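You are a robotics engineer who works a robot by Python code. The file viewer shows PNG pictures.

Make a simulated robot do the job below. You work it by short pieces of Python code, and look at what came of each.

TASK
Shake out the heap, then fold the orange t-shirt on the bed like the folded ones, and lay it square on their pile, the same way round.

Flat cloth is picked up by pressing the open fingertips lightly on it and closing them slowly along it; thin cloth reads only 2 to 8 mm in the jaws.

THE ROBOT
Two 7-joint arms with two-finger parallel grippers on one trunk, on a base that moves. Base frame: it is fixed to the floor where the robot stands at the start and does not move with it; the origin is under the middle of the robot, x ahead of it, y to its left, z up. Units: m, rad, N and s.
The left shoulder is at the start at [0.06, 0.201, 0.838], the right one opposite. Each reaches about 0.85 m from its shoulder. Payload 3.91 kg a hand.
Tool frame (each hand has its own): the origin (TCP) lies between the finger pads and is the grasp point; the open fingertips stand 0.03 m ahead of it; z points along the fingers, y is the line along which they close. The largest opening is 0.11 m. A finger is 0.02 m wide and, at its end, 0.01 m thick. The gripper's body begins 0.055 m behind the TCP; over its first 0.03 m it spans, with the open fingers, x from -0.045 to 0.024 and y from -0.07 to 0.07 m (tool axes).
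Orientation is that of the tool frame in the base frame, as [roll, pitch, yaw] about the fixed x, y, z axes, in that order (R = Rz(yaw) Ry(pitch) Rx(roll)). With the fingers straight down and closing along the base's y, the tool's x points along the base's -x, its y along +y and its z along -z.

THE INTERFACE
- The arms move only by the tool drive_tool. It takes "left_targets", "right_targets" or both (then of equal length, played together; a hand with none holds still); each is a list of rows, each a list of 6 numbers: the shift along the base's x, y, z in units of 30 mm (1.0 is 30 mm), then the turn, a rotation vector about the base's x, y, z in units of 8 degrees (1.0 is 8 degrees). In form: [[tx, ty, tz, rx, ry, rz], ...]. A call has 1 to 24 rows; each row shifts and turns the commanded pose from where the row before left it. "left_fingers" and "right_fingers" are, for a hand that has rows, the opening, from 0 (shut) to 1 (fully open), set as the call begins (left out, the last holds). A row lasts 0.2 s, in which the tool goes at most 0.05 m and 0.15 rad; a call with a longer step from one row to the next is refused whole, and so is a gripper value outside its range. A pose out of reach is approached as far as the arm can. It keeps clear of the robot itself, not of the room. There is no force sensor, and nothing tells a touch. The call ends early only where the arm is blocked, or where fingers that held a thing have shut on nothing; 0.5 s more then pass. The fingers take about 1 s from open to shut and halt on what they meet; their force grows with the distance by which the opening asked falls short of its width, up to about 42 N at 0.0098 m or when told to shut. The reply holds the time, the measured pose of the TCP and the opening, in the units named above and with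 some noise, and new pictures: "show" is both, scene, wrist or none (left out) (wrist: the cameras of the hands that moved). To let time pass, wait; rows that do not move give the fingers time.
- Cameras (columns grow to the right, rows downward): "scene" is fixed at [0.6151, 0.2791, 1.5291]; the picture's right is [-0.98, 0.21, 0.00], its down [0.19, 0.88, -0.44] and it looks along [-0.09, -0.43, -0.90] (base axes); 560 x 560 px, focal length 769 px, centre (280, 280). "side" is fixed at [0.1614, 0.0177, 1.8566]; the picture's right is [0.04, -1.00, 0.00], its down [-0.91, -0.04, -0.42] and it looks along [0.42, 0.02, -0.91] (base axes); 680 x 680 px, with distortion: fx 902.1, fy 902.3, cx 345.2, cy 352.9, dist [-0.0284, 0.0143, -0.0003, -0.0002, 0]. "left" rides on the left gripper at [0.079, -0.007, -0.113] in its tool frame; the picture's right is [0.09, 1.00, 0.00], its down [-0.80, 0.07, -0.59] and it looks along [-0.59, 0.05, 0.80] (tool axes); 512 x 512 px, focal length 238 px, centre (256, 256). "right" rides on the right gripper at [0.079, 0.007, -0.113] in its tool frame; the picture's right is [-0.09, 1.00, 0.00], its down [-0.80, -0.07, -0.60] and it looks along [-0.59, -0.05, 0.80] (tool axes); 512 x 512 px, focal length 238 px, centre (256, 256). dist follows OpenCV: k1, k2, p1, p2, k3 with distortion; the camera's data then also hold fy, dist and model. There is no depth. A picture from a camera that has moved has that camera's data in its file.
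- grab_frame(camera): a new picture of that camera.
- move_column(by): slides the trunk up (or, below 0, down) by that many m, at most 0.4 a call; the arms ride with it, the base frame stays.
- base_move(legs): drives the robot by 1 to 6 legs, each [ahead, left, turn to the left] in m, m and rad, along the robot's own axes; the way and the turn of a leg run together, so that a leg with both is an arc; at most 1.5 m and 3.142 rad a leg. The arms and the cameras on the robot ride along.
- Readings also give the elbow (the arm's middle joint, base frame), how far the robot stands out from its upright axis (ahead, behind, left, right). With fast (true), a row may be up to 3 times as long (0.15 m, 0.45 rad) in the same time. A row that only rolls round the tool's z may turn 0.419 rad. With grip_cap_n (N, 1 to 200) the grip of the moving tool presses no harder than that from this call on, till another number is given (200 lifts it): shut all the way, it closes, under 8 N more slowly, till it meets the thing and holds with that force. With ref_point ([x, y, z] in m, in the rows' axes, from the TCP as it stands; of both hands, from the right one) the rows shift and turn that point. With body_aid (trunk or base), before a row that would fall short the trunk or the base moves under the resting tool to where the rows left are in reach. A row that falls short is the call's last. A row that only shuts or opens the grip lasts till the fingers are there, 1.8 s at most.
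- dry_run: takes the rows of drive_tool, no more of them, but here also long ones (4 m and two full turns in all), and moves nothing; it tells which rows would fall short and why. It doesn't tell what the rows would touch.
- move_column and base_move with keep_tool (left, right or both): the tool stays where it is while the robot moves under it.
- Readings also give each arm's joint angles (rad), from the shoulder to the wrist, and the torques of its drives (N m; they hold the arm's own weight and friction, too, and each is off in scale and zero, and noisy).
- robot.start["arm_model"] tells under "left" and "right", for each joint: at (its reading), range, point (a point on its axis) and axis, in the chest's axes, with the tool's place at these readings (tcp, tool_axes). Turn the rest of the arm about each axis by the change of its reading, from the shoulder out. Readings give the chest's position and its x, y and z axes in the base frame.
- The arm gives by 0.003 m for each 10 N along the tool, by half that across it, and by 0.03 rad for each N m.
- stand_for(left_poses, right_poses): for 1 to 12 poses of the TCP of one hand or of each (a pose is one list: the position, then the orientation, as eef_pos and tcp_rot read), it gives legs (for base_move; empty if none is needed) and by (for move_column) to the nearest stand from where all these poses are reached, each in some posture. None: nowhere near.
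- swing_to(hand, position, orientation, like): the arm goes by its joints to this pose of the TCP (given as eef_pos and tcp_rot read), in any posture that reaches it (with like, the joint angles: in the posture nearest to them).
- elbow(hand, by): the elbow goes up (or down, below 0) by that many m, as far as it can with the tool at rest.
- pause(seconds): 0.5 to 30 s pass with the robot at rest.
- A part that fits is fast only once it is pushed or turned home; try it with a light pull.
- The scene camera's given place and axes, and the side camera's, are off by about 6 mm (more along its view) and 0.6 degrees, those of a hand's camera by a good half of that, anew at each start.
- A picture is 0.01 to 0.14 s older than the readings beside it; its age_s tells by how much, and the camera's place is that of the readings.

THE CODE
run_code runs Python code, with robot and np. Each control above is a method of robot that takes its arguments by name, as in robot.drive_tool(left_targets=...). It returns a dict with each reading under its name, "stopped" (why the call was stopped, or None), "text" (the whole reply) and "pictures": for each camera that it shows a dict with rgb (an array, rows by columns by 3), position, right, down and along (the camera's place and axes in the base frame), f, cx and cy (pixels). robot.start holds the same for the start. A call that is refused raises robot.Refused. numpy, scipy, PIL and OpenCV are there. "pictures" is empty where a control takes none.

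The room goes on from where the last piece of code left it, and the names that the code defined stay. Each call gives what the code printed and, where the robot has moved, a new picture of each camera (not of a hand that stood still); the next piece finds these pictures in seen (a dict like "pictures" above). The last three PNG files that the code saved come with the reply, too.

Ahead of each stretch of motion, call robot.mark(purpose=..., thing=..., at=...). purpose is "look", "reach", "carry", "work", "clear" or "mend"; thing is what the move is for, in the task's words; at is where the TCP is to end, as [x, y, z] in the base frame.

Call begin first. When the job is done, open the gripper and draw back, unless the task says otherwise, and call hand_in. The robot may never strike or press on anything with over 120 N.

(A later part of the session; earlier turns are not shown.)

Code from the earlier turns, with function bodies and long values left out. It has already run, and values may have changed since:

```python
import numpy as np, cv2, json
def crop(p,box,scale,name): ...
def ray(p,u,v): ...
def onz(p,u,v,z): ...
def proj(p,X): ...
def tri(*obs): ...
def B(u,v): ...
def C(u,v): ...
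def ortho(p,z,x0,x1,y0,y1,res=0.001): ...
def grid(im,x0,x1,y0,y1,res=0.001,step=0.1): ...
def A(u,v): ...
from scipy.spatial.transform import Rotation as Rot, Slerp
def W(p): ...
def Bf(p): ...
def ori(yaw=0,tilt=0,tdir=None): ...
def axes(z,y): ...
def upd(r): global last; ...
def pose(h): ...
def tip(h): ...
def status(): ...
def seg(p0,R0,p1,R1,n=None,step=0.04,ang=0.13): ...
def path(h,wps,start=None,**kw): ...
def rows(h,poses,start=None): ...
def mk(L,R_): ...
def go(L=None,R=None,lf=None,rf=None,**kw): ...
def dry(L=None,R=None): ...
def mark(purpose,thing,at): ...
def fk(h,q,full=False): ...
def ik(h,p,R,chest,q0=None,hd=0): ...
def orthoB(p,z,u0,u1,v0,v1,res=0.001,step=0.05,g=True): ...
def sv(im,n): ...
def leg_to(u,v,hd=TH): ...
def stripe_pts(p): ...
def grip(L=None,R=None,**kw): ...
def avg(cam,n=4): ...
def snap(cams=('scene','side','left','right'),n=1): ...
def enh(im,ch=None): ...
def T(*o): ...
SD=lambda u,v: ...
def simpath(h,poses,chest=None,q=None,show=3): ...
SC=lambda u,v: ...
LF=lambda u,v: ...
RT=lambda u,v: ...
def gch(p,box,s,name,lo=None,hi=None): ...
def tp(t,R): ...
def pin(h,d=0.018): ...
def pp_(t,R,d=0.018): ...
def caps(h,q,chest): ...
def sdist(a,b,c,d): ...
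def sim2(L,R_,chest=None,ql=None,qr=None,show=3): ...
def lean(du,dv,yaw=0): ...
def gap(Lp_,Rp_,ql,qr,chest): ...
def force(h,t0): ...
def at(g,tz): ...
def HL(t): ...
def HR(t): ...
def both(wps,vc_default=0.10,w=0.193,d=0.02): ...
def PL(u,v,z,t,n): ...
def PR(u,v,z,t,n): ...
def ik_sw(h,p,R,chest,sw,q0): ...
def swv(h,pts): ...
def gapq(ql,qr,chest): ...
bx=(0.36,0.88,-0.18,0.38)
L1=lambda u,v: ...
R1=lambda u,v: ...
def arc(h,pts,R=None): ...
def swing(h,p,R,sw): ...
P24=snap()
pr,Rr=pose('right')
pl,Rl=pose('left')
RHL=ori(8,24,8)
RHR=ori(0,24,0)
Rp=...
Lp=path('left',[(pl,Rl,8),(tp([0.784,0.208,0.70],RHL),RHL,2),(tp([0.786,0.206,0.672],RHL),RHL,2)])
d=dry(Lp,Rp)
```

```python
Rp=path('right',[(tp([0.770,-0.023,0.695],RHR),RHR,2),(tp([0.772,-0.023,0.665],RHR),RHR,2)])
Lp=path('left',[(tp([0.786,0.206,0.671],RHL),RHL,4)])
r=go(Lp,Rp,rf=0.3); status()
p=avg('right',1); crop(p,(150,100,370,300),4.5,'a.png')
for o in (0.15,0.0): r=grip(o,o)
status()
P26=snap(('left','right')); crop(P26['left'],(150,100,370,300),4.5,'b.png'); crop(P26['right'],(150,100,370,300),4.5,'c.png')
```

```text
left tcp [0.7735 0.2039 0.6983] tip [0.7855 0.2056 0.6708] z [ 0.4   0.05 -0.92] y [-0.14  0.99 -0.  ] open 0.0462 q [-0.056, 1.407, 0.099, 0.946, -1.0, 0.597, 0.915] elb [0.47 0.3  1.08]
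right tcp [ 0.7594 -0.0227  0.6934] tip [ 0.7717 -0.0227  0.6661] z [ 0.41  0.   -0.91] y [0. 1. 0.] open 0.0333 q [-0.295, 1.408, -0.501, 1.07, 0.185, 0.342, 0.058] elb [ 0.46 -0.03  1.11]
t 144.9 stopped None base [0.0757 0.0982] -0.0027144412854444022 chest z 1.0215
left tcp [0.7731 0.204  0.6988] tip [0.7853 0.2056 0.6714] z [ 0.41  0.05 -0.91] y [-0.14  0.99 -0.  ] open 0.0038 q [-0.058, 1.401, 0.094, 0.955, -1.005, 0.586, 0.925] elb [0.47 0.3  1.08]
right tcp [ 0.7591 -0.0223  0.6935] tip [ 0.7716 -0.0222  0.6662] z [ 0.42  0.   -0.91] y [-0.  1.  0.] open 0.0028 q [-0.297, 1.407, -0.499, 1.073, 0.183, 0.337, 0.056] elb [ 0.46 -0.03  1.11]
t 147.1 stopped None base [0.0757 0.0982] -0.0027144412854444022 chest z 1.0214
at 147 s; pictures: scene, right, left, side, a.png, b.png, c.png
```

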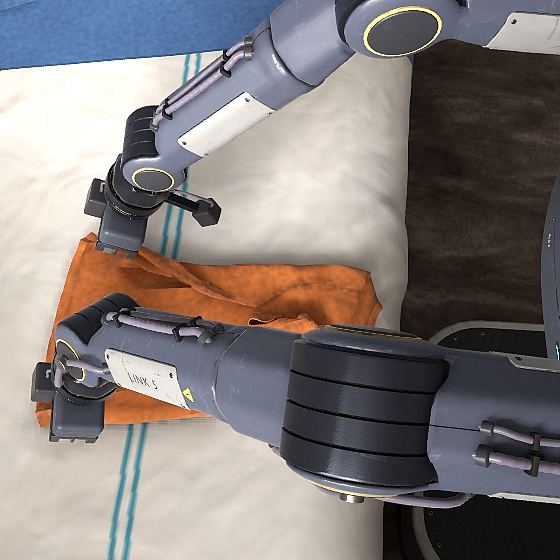

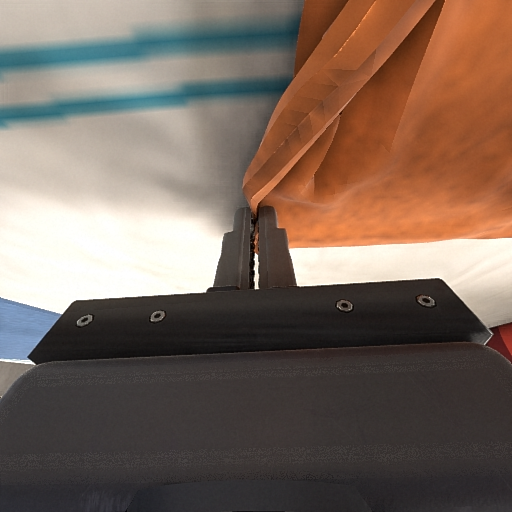

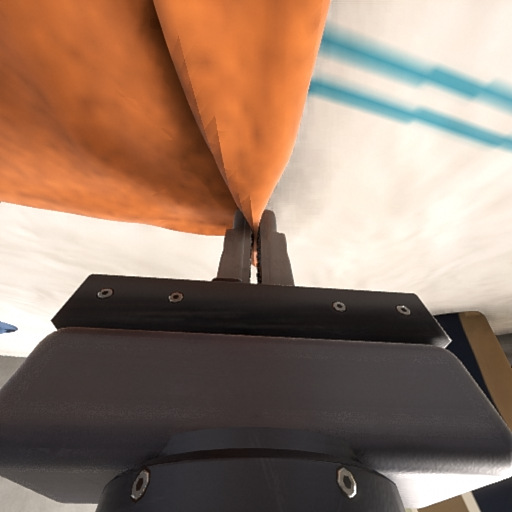

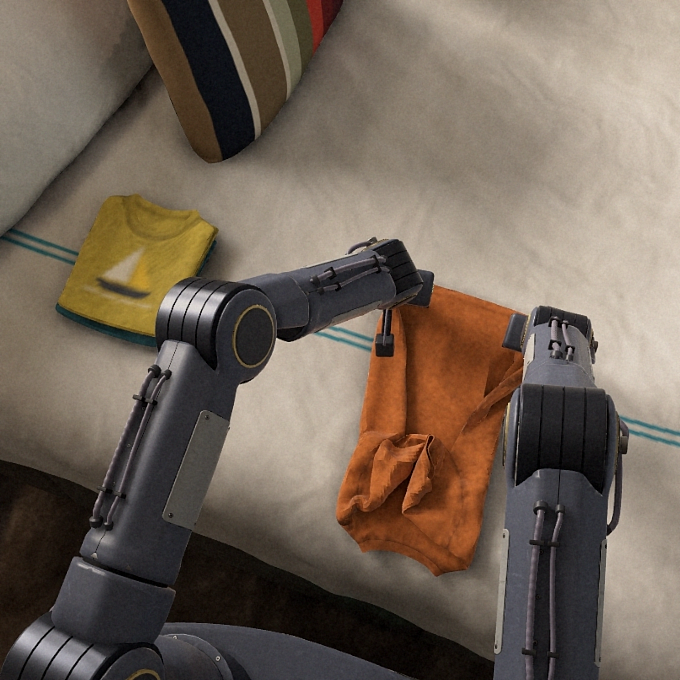

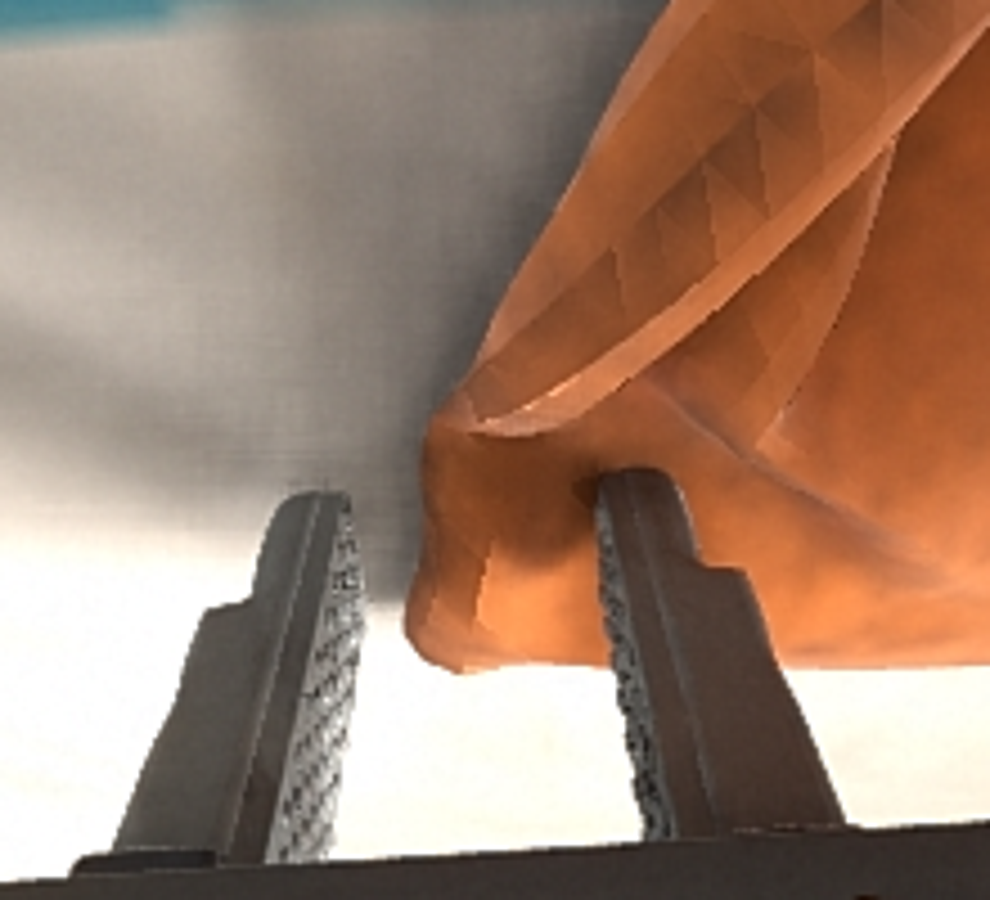

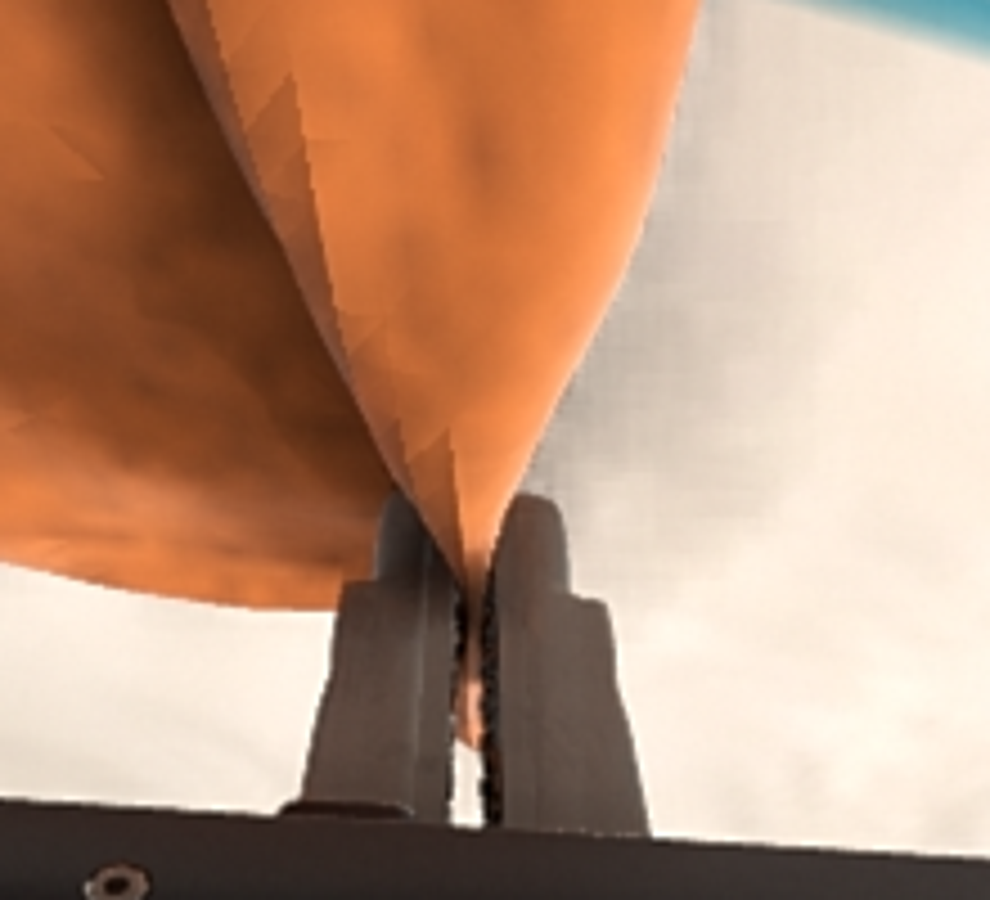

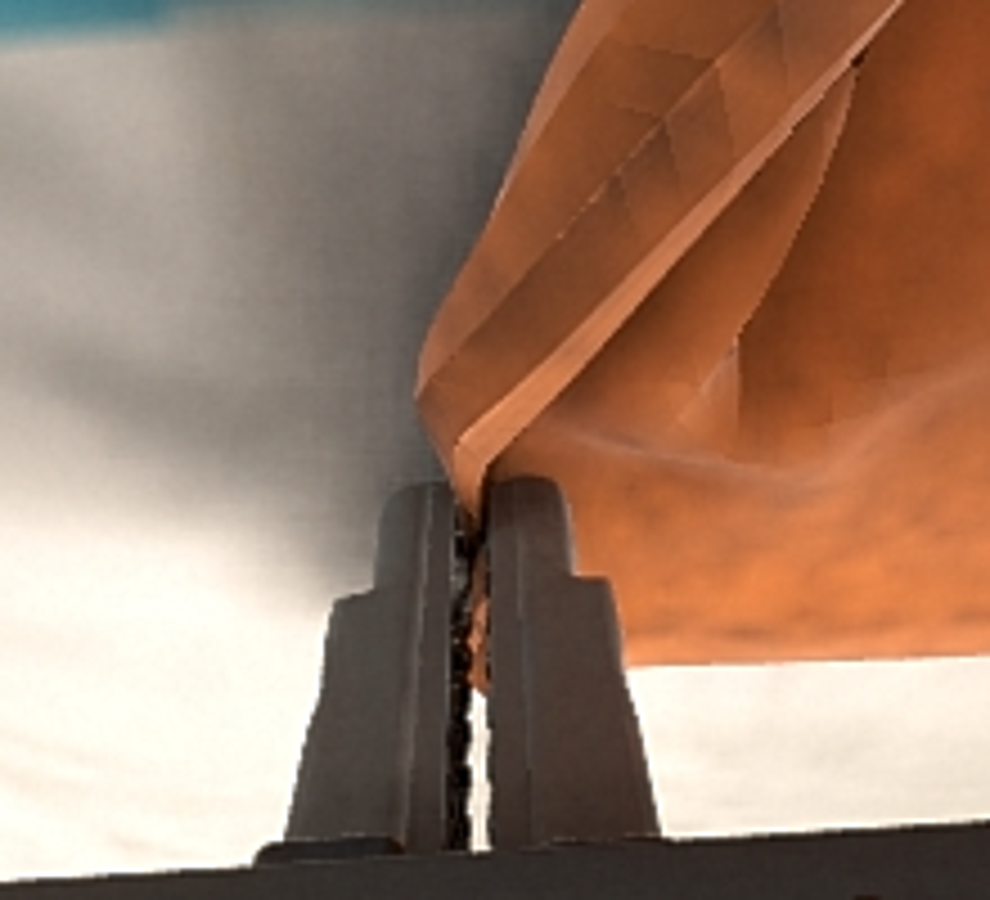

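```python
Lp=arc('left',[(0.787,0.196,0.685,1),(0.790,0.178,0.685,1),(0.791,0.169,0.674,2)],RHL)
Rp=arc('right',[(0.78,-0.022,0.675,2),(0.79,-0.02,0.675,2)],RHR)
mark('work','orange t-shirt (fold the left side in at the hem)',[0.779,0.168,0.70])
r=go(Lp,Rp); status()
P27=snap()
sv(orthoB(P27['left'],0.672,0.66,0.86,0.06,0.28,res=0.00025,step=0.02),'a.png'); sv(orthoB(P27['side'],0.67,*bx,res=0.0006),'c.png')
```

```text
left tcp [0.7791 0.1675 0.7009] tip [0.7912 0.1694 0.6735] z [ 0.4   0.06 -0.91] y [-0.14  0.99  0.01] open 0.0035 q [-0.122, 1.459, 0.101, 0.86, -0.981, 0.651, 0.93] elb [0.47 0.28 1.07]
right tcp [ 0.7775 -0.0212  0.7007] tip [ 0.7896 -0.0212  0.6733] z [ 0.41  0.   -0.91] y [0. 1. 0.] open 0.0028 q [-0.281, 1.433, -0.51, 0.963, 0.18, 0.428, 0.068] elb [ 0.46 -0.03  1.1 ]
t 148.4 stopped None base [0.0757 0.0982] -0.0027144412854444022 chest z 1.0214
at 148 s; pictures: scene, right, left, side, a.png, c.png
```

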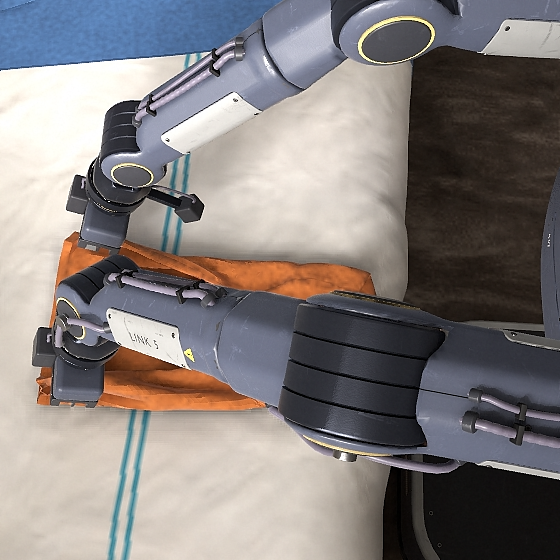

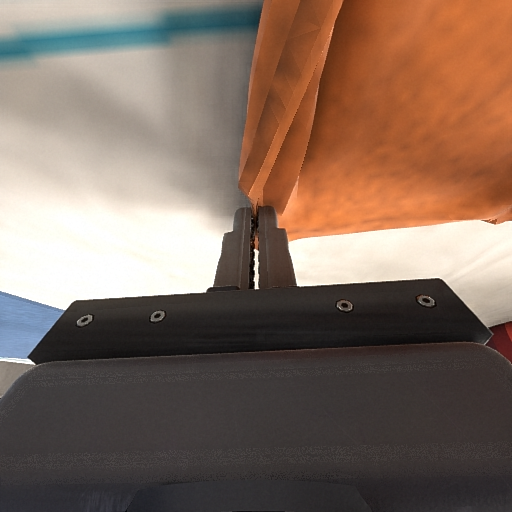

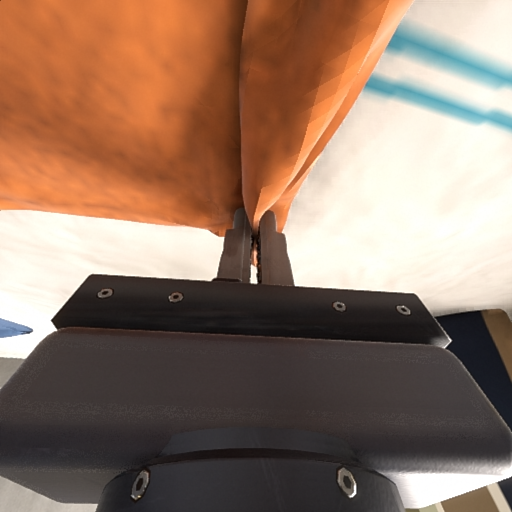

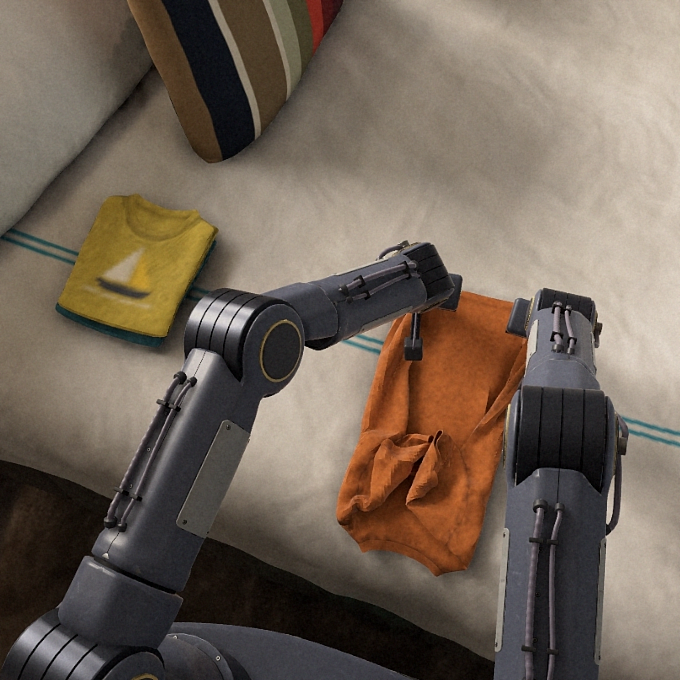

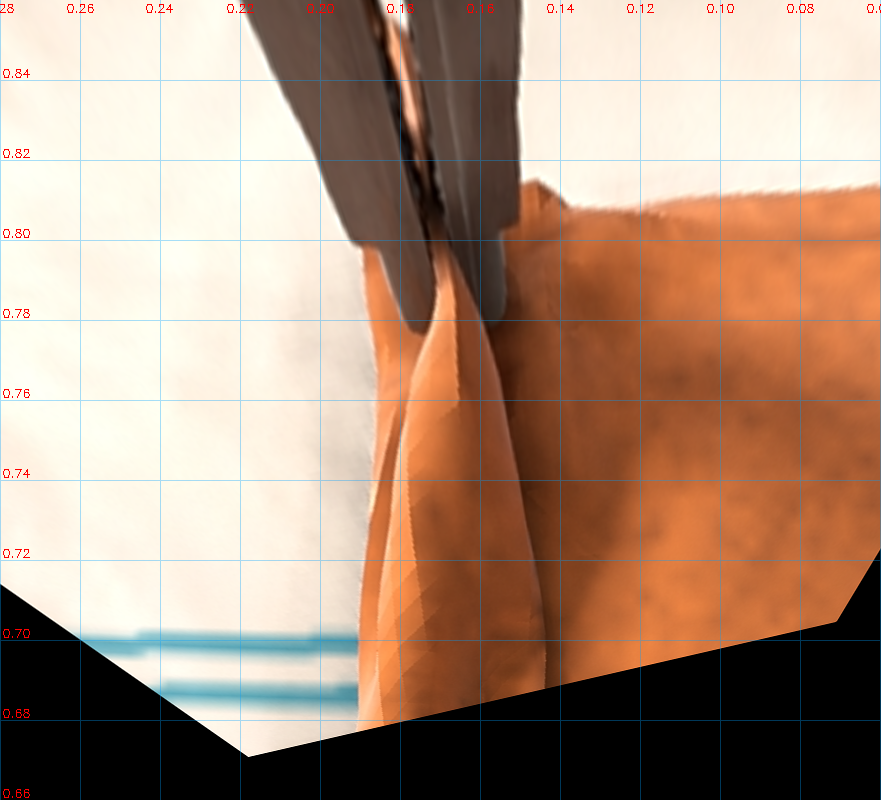

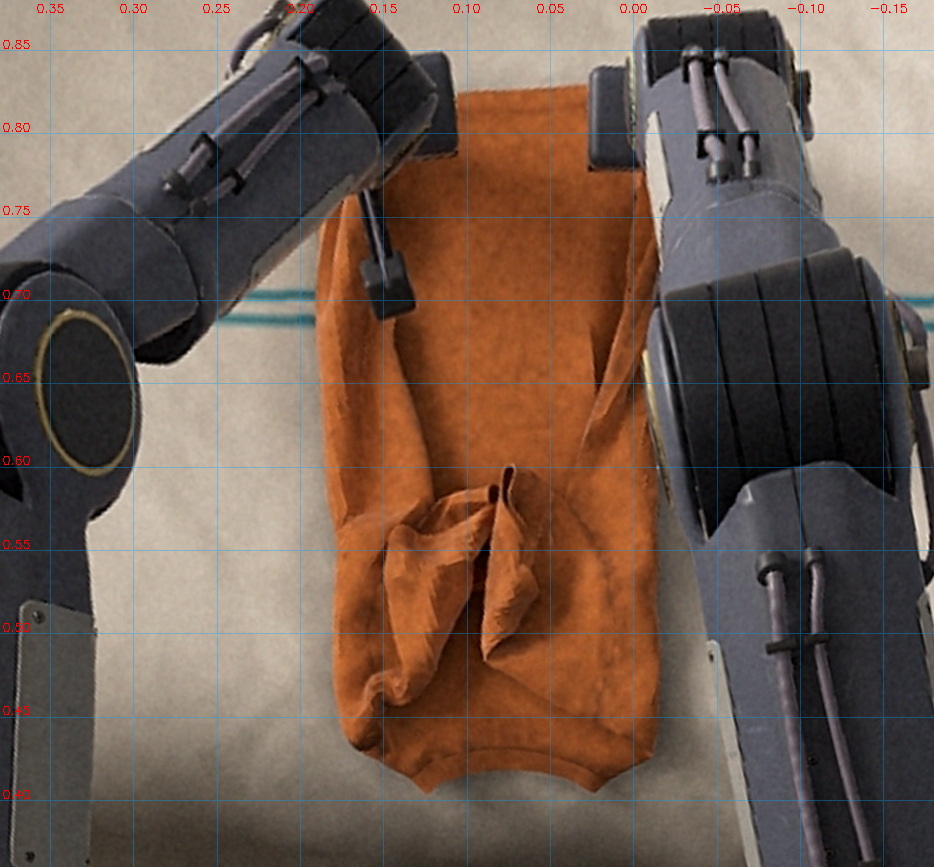

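```python
pl,Rl=pose('left')
RPl=ori(-18,35,-108)
RHe=lean(0.40,-0.33,0)
Lp=path('left',[(pl,Rl,2),(pl+[0,0,0.05],Rl,2),(tp([0.65,0.21,0.75],lean(0.15,-0.3,-5)),lean(0.15,-0.3,-5),4),(tp([0.545,0.185,0.725],RPl),RPl,4)])
Rp=arc('right',[(0.79,-0.021,0.674,6),(0.79,-0.008,0.692,1,lean(0.4,-0.06)),(0.789,0.015,0.70,2,lean(0.4,-0.16)),(0.787,0.038,0.688,2,lean(0.4,-0.28)),(0.786,0.043,0.677,1,RHe)],RHR)
sim2(Lp,Rp,show=2); d=dry(Lp,Rp)
if 'every row' in d['text']:
    mark('work','orange t-shirt (fold the right side in at the hem)',[0.774,0.053,0.70])
    r=go(Lp,Rp,lf=0.2); status()
    P28=snap()
    sv(orthoB(P28['right'],0.672,0.62,0.86,-0.04,0.24,res=0.0003,step=0.02),'a.png'); crop(P28['left'],(60,0,400,290),3.2,'b.png'); sv(orthoB(P28['scene'],0.67,*bx,res=0.0006),'c.png')
```

```text
0 L [-0.1  1.5  0.1  0.9 -1.   0.7  0.9] 0.0 R [-0.3  1.4 -0.5  1.   0.2  0.4  0.1] 0.0 gap 0.015 body body low 0.742 wrist
1 L [-0.1  1.5  0.1  0.9 -1.   0.7  0.9] 0.0 R [-0.3  1.4 -0.5  1.   0.2  0.4  0.1] 0.0 gap 0.015 body body low 0.742 wrist
2 L [-0.1  1.4  0.1  0.9 -1.   0.7  0.9] 0.0 R [-0.3  1.4 -0.5  1.   0.2  0.4  0.1] 0.0 gap 0.018 body body low 0.742 wrist
3 L [-0.1  1.4  0.1  0.9 -1.   0.7  0.9] 0.0 R [-0.3  1.4 -0.5  1.   0.2  0.4  0.1] 0.0 gap 0.027 body body low 0.743 wrist
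5 L [ 0.1  1.2  0.3  1.3 -0.9  0.6  0.7] 0.0 R [-0.3  1.4 -0.5  1.   0.2  0.4  0.1] 0.0 gap 0.083 body body low 0.743 wrist
7 L [ 0.3  1.   0.5  1.5 -0.8  0.7  0.4] 0.0 R [-0.4  1.5 -0.7  0.9  0.2  0.5  0.2] 0.0 gap 0.089 body fore low 0.760 body
9 L [ 0.5  1.1  0.6  1.5 -0.7  0.7  0.2] 0.0 R [-0.5  1.6 -0.8  0.8  0.1  0.6  0.4] 0.0 gap 0.063 body fore low 0.750 body
11 L [ 0.6  1.2  0.7  1.6 -0.6  0.9  0. ] 0.0 R [-0.5  1.7 -0.9  0.7  0.1  0.8  0.5] 0.0 gap 0.043 body fore low 0.724 body
every row is in reach
left tcp [0.5502 0.2017 0.7497] tip [0.545  0.1852 0.7252] z [-0.17 -0.55 -0.82] y [ 0.25  0.78 -0.58] open 0.0217 q [0.579, 1.19, 0.721, 1.574, -0.628, 0.848, 0.037] elb [0.4  0.51 1.08]
right tcp [0.7748 0.0542 0.7032] tip [0.7869 0.0443 0.6776] z [ 0.4  -0.33 -0.85] y [ 0.07  0.94 -0.33] open 0.0028 q [-0.553, 1.726, -0.908, 0.679, 0.124, 0.759, 0.517] elb [0.42 0.08 1.03]
t 151.7 stopped None base [0.0757 0.0982] -0.0027144412854444022 chest z 1.0216
at 152 s; pictures: scene, right, left, side, a.png, b.png, c.png
```

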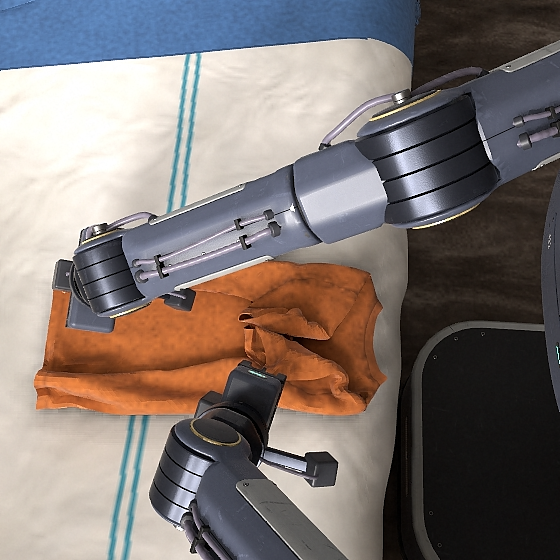

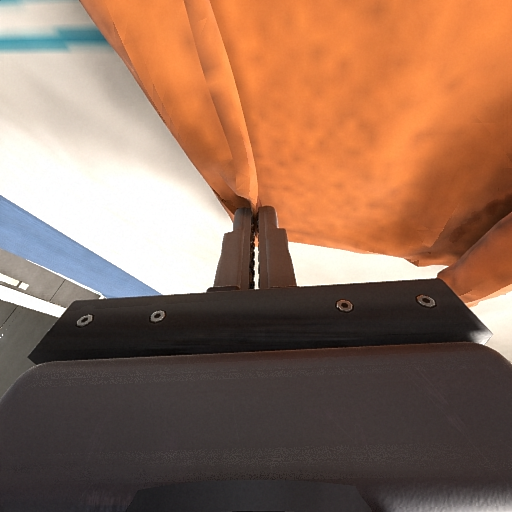

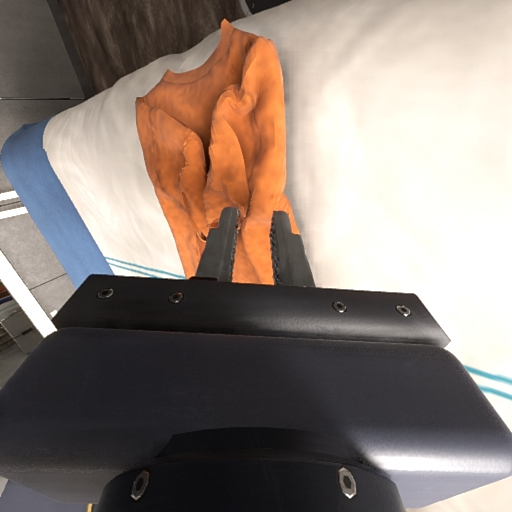

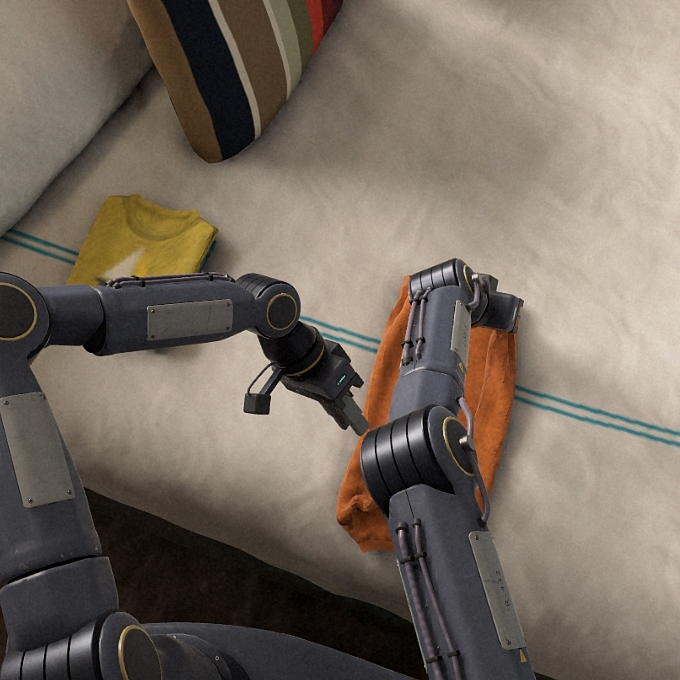

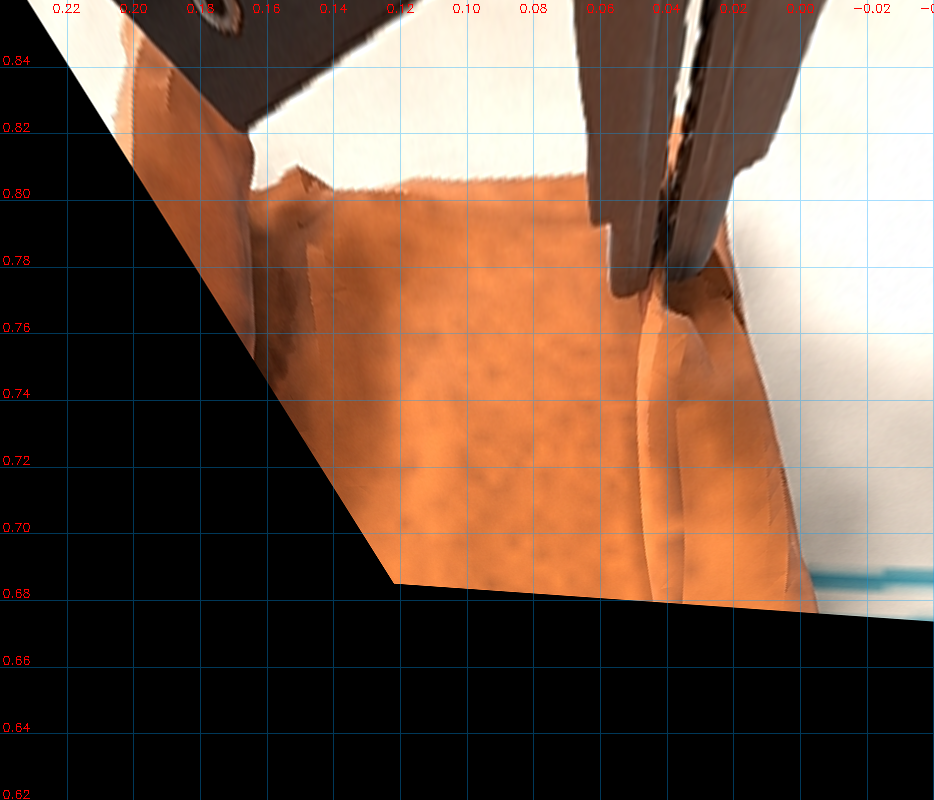

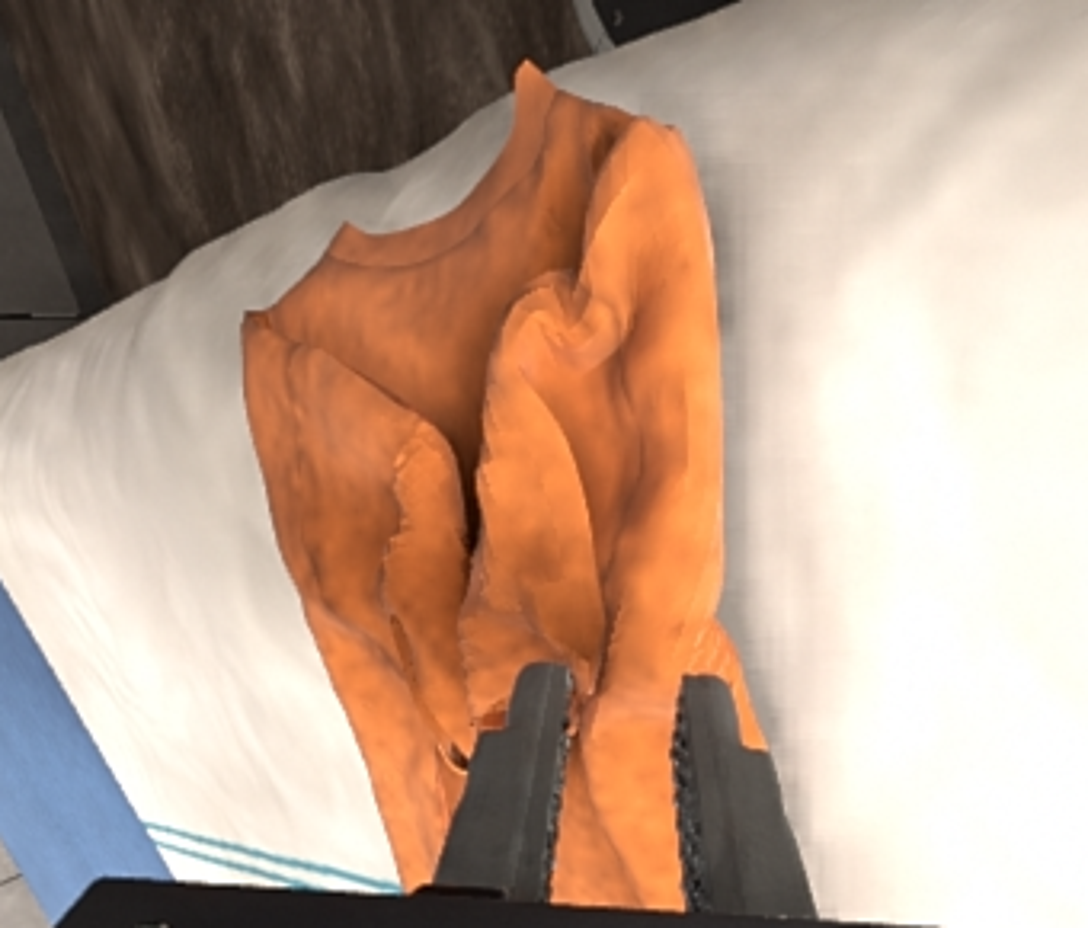

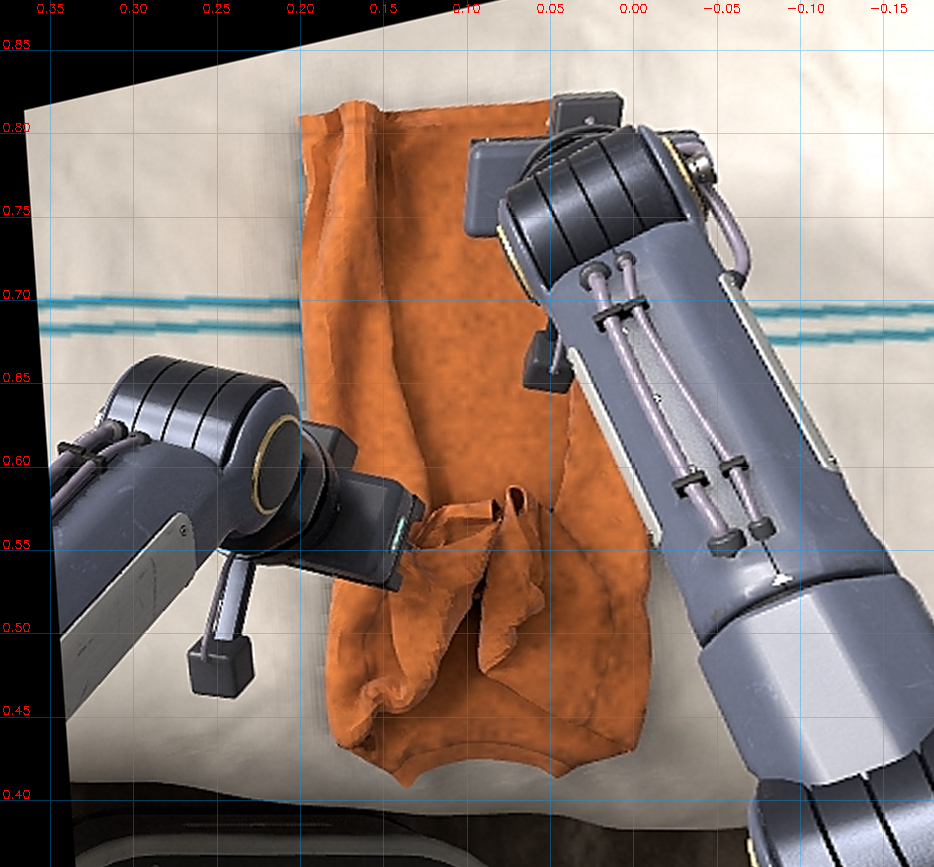

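```python
mark('work','orange t-shirt (fold the right side in at the hem)',[0.774,0.066,0.70])
r=go(None,arc('right',[(0.787,0.056,0.676,2,RHe)]))
pr,Rr=pose('right')
Rp=path('right',[(pr,Rr,2),(pr+[0,0.008,0.055],Rr,2),(tp([0.66,-0.08,0.80],ori(25,10,0)),ori(25,10,0),6)])
Lp=path('left',[(pose('left')[0],RPl,6),(tp([0.530,0.170,0.70],RPl),RPl,2),(tp([0.524,0.156,0.681],RPl),RPl,2)])
sim2(Lp,Rp,show=3); d=dry(Lp,Rp)
if 'every row' in d['text']:
    mark('work','orange t-shirt (smooth the left sleeve flat)',[0.50,0.08,0.705])
    r=go(Lp,Rp,lf=0.0,rf=0.27); status()
    p=avg('left',1); crop(p,(100,40,400,290),3.4,'a.png')
    r=go(arc('left',[(0.514,0.125,0.678,2),(0.502,0.09,0.679,2),(0.492,0.06,0.683,2)],RPl)); status()
    P29=snap(); crop(P29['left'],(100,40,440,290),3.2,'b.png'); sv(orthoB(P29['side'],0.67,*bx,res=0.0006),'c.png')
```

```text
2 L [ 0.6  1.2  0.7  1.6 -0.6  0.9  0. ] 0.0 R [-0.6  1.7 -0.9  0.6  0.1  0.8  0.5] 0.0 gap 0.047 body fore low 0.751 body
5 L [ 0.6  1.2  0.7  1.6 -0.6  0.9  0. ] 0.0 R [-0.6  1.4 -0.7  1.1  0.1  0.7  0.2] 0.0 gap 0.113 body body low 0.753 body
8 L [ 0.5  1.3  0.7  1.6 -0.7  0.7  0.1] 0.0 R [-0.4  1.  -0.5  1.4  0.1  0.6 -0.3] 0.0 gap 0.155 body body low 0.719 body
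9 L [ 0.5  1.3  0.6  1.6 -0.7  0.7  0.1] 0.0 R [-0.4  0.9 -0.5  1.5  0.1  0.6 -0.4] 0.0 gap 0.178 body body low 0.709 body
every row is in reach
left tcp [0.5291 0.172  0.705 ] tip [0.5238 0.1557 0.6804] z [-0.18 -0.54 -0.82] y [ 0.25  0.78 -0.57] open 0.0 q [0.524, 1.274, 0.635, 1.606, -0.677, 0.71, 0.086] elb [0.42 0.49 1.06]
right tcp [ 0.6546 -0.0798  0.8302] tip [ 0.6599 -0.0795  0.8007] z [ 0.18  0.01 -0.98] y [-0.41  0.91 -0.07] open 0.0297 q [-0.351, 0.915, -0.482, 1.485, 0.049, 0.634, -0.428] elb [ 0.39 -0.09  1.25]
t 155.3 stopped None base [0.0757 0.0982] -0.0027144412854444022 chest z 1.0215
left tcp [0.4968 0.076  0.7077] tip [0.4914 0.0597 0.6831] z [-0.18 -0.54 -0.82] y [ 0.26  0.78 -0.57] open 0.0 q [0.293, 1.319, 0.578, 1.67, -0.717, 0.536, 0.323] elb [0.45 0.42 1.07]
right tcp [ 0.6547 -0.0801  0.8301] tip [ 0.6601 -0.0798  0.8006] z [ 0.18  0.01 -0.98] y [-0.41  0.91 -0.07] open 0.0297 q [-0.351, 0.916, -0.482, 1.484, 0.049, 0.634, -0.426] elb [ 0.39 -0.09  1.25]
t 157.1 stopped None base [0.0757 0.0982] -0.0027144412854444022 chest z 1.0224
at 157 s; pictures: scene, right, left, side, a.png, b.png, c.png
```

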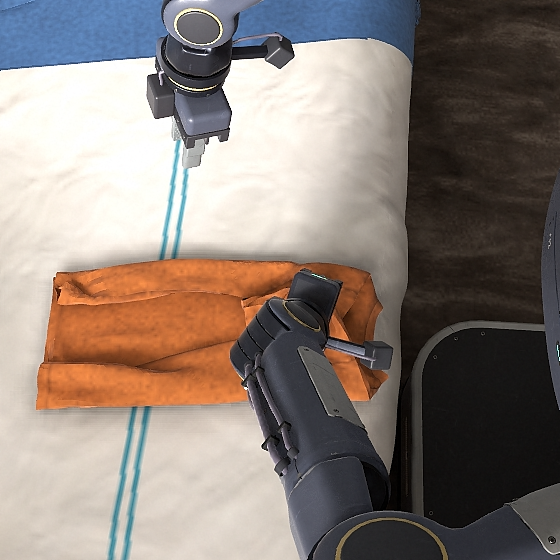

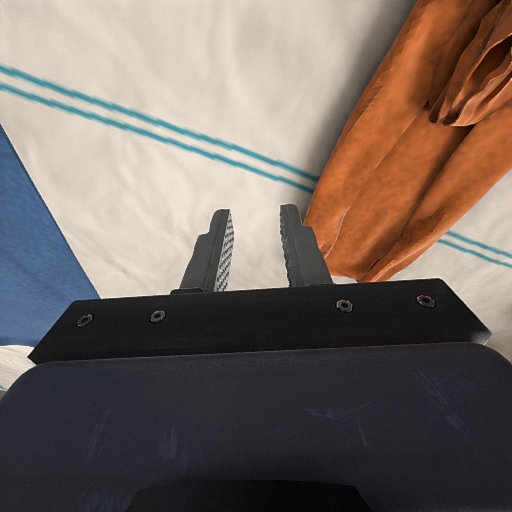

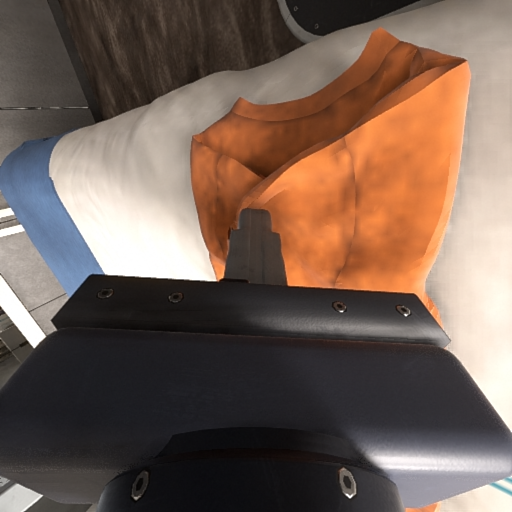

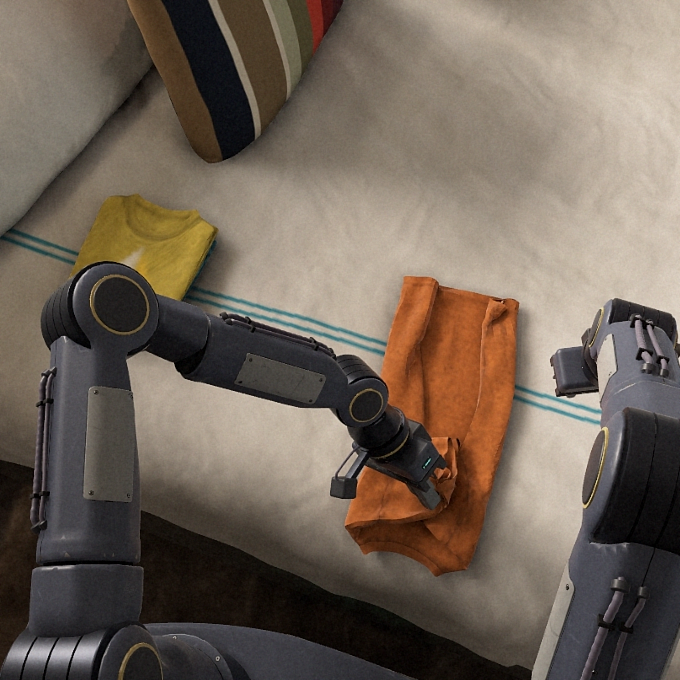

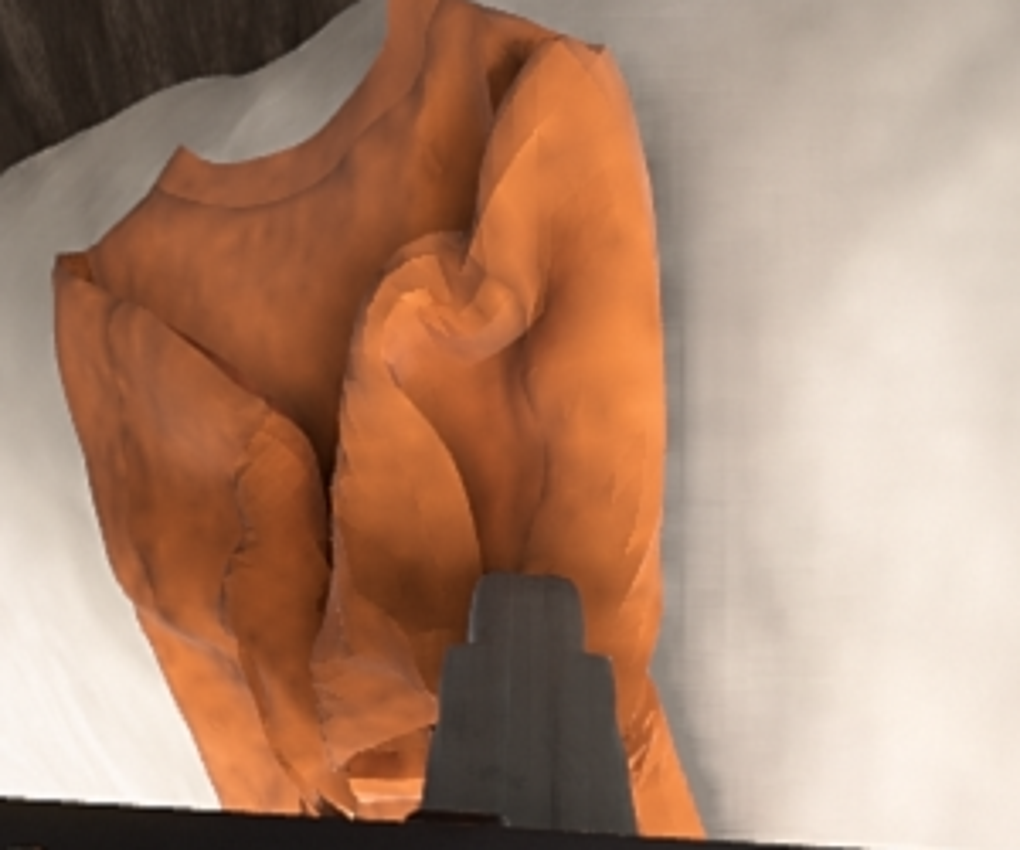

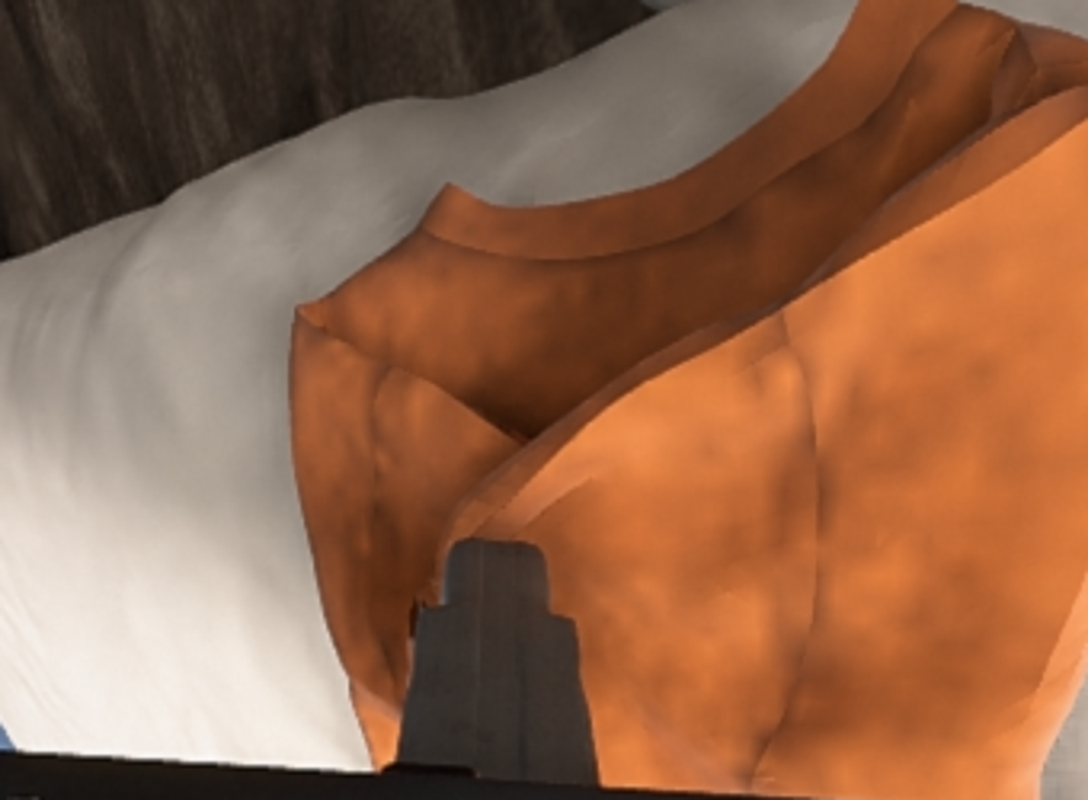

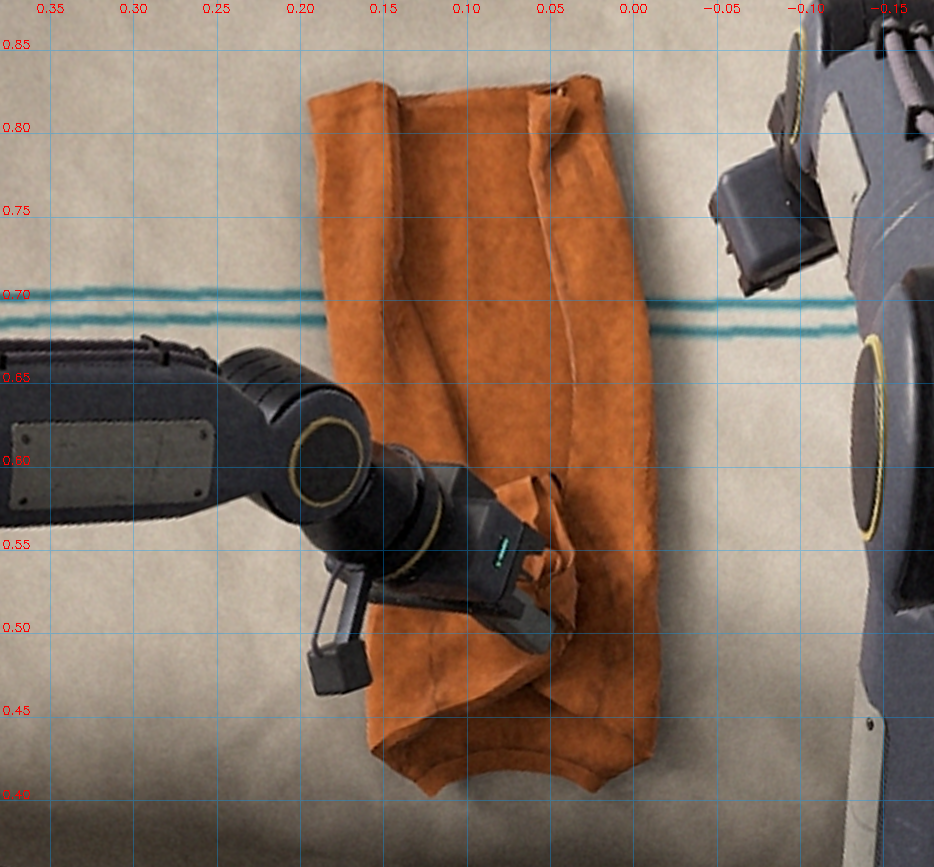

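```python
def SL(t,l=6): return Rot.from_rotvec([-np.radians(l),0,0]).as_matrix()@np.eye(3)@ori(0,0) if t is None else Rot.from_rotvec([0,-np.radians(t),0]).as_matrix()@Rot.from_rotvec([-np.radians(l),0,0]).as_matrix()@ori(0)
def SR(t,l=6): return Rot.from_rotvec([0,-np.radians(t),0]).as_matrix()@Rot.from_rotvec([np.radians(l),0,0]).as_matrix()@ori(0)
print(SL(50)[:,2],SR(50)[:,2],SL(50)[:,1])
pl,Rl=pose('left')
Lp=path('left',[(pl+[-0.004,-0.012,0.025],Rl,2),(tp([0.48,0.11,0.76],lean(0.25,-0.3,-8)),lean(0.25,-0.3,-8),4),(tp([0.455,0.155,0.72],SL(48)),SL(48),6)])
Rp=path('right',[(tp([0.56,-0.08,0.79],ori(12,24,0)),ori(12,24,0),6),(tp([0.455,-0.003,0.72],SR(48)),SR(48),6)])
ql,qr=sim2(Lp,Rp,show=3); d=dry(Lp,Rp)
# whole fold, in the model
seq=[(0.461,0.668,48,3),(0.455,0.76,35,4),(0.45,0.86,10,5),(0.53,0.80,-15,4),(0.62,0.70,-42,5)]
L2=path('left',[(tp([u,0.15,z],SL(t)),SL(t),n) for u,z,t,n in seq],start=Lp[-1]); R2=path('right',[(tp([u,0.003,z],SR(t)),SR(t),n) for u,z,t,n in seq],start=Rp[-1])
sim2(L2,R2,ql=ql,qr=qr,show=3)
```

```text
[ 0.7618 -0.1045 -0.6393] [ 0.7618  0.1045 -0.6393] [ 0.0801  0.9945 -0.0672]
2 L [ 0.2  1.1  0.5  1.8 -0.7  0.4  0.5] 0.0 R [-0.4  0.8 -0.5  1.8  0.1  0.3 -0.3] 0.0 gap 0.073 body body low 0.758 body
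5 L [-0.5  0.9 -0.2  2.1 -0.6 -0.1  0.8] 0.0 R [-0.5  0.8 -0.6  2.1  0.1 -0.  -0.3] 0.0 gap 0.068 body body low 0.817 body
8 L [-0.9  1.2 -0.6  2.3 -0.1 -0.6  0.7] 0.0 R [-0.4  0.9 -0.4  2.4  0.1 -0.7 -0.1] 0.0 gap 0.039 body body low 0.787 cam
10 L [-1.1  1.4 -0.5  2.4  0.2 -0.9  0.7] 0.0 R [-0.4  1.2 -0.3  2.5  0.2 -1.1  0. ] 0.0 gap -0.003 up up low 0.749 cam
11 L [-1.1  1.5 -0.5  2.4  0.4 -1.   0.7] 0.0 R [-0.4  1.3 -0.2  2.5  0.3 -1.4  0.1] 0.0 gap -0.028 up up low 0.728 cam
left hand would fall short: row 12 (row 12: the arm would meet the robot's body; short by 0.005 m and 0.035 rad; the last pose is in reach with the trunk moved by -0.05 m; with body_aid the robot looks for a place from which the rows are in reach)
right hand would fall short: row 12 (row 12: the arm would meet the robot's body; short by 0.007 m and 0.017 rad; the last pose is in reach with the trunk moved by -0.05 m; with body_aid the robot looks for a place from which the rows are in reach)
0 L [-1.1  1.6 -0.5  2.4  0.4 -1.   0.7] 0.0 R [-0.4  1.4 -0.2  2.4  0.2 -1.4  0.1] 0.0 gap -0.038 up up low 0.711 cam
1 L [-1.1  1.6 -0.5  2.3  0.4 -1.1  0.7] 0.0 R [-0.4  1.4 -0.2  2.4  0.2 -1.4  0.1] 0.0 gap -0.047 up up low 0.694 cam
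2 L [-1.1  1.7 -0.5  2.3  0.4 -1.1  0.7] 0.0 R [-0.4  1.5 -0.2  2.3  0.2 -1.4  0.1] 0.0 gap -0.055 up up low 0.676 cam
3 L [-1.1  1.6 -0.5  2.3  0.3 -1.   0.7] 0.0 R [-0.4  1.4 -0.2  2.4  0.2 -1.3  0.1] 0.0 gap -0.035 up up low 0.708 cam
4 L [-1.1  1.4 -0.5  2.4  0.2 -0.9  0.7] 0.0 R [-0.4  1.2 -0.2  2.4  0.3 -1.1  0. ] 0.0 gap -0.011 up up low 0.740 cam
5 L [-1.1  1.3 -0.6  2.4  0.2 -0.7  0.7] 0.0 R [-0.4  1.1 -0.2  2.5  0.3 -1.   0. ] 0.0 gap 0.002 body body low 0.772 cam
6 L [-1.1  1.1 -0.6  2.4  0.1 -0.6  0.6] 0.0 R [-0.5  0.9 -0.2  2.5  0.3 -0.8 -0. ] 0.0 gap 0.002 body body low 0.803 cam
7 L [-1.1  1.  -0.6  2.4  0.  -0.4  0.6] 0.0 R [-0.5  0.8 -0.3  2.5  0.4 -0.5 -0.1] 0.0 gap 0.002 body body low 0.835 cam
8 L [-1.   0.8 -0.6  2.4 -0.  -0.2  0.6] 0.0 R [-0.7  0.7 -0.4  2.4  0.5 -0.3 -0.2] 0.0 gap 0.002 body body low 0.863 body
9 L [-1.   0.7 -0.6  2.3 -0.1  0.   0.5] 0.0 R [-0.9  0.6 -0.6  2.4  0.5 -0.  -0.2] 0.0 gap 0.002 body body low 0.886 body
10 L [-1.   0.6 -0.6  2.2 -0.1  0.2  0.5] 0.0 R [-1.   0.6 -0.8  2.3  0.4  0.2 -0.1] 0.0 gap 0.002 body body low 0.908 body
11 L [-0.9  0.6 -0.5  2.2 -0.   0.4  0.5] 0.0 R [-1.1  0.6 -0.9  2.2  0.4  0.4 -0.1] 0.0 gap 0.002 body body low 0.930 body
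12 L [-0.8  0.6 -0.4  2.   0.   0.6  0.4] 0.0 R [-0.9  0.7 -0.8  2.1  0.4  0.6 -0.1] 0.0 gap 0.002 body body low 0.915 body
13 L [-0.6  0.7 -0.4  1.9  0.1  0.7  0.3] 0.0 R [-0.8  0.8 -0.7  1.9  0.4  0.7 -0.1] 0.0 gap 0.002 body body low 0.898 body
14 L [-0.6  0.8 -0.4  1.7  0.1  0.8  0.2] 0.0 R [-0.7  0.9 -0.7  1.8  0.4  0.9 -0.1] 0.0 gap 0.002 body body low 0.881 body
15 L [-0.5  1.  -0.3  1.5  0.1  1.   0.2] 0.0 R [-0.6  1.  -0.7  1.6  0.4  1.  -0.1] 0.0 gap 0.002 body body low 0.863 body
16 L [-0.4  1.1 -0.3  1.3  0.1  1.1  0.2] 0.0 R [-0.5  1.1 -0.7  1.4  0.4  1.2 -0.1] 0.0 gap 0.002 body body low 0.839 body
17 L [-0.3  1.2 -0.3  1.1  0.2  1.3  0.2] 0.0 R [-0.4  1.2 -0.6  1.2  0.4  1.3 -0.1] 0.0 gap 0.002 body body low 0.814 body
18 L [-0.3  1.4 -0.3  0.9  0.2  1.5  0.2] 0.0 R [-0.3  1.4 -0.6  0.9  0.4  1.5 -0. ] 0.0 gap 0.002 body body low 0.788 body
19 L [-0.2  1.6 -0.3  0.5  0.2  1.7  0.2] 0.0 R [-0.2  1.6 -0.6  0.6  0.4  1.7  0. ] 0.0 gap 0.002 body body low 0.762 body
20 L [-0.1  1.8 -0.3  0.1  0.2  2.   0.3] 0.013 R [-0.1  1.8 -0.4  0.1  0.2  2.   0.2] 0.008 gap 0.006 body body low 0.737 body
at 157 s; pictures: scene, side
```

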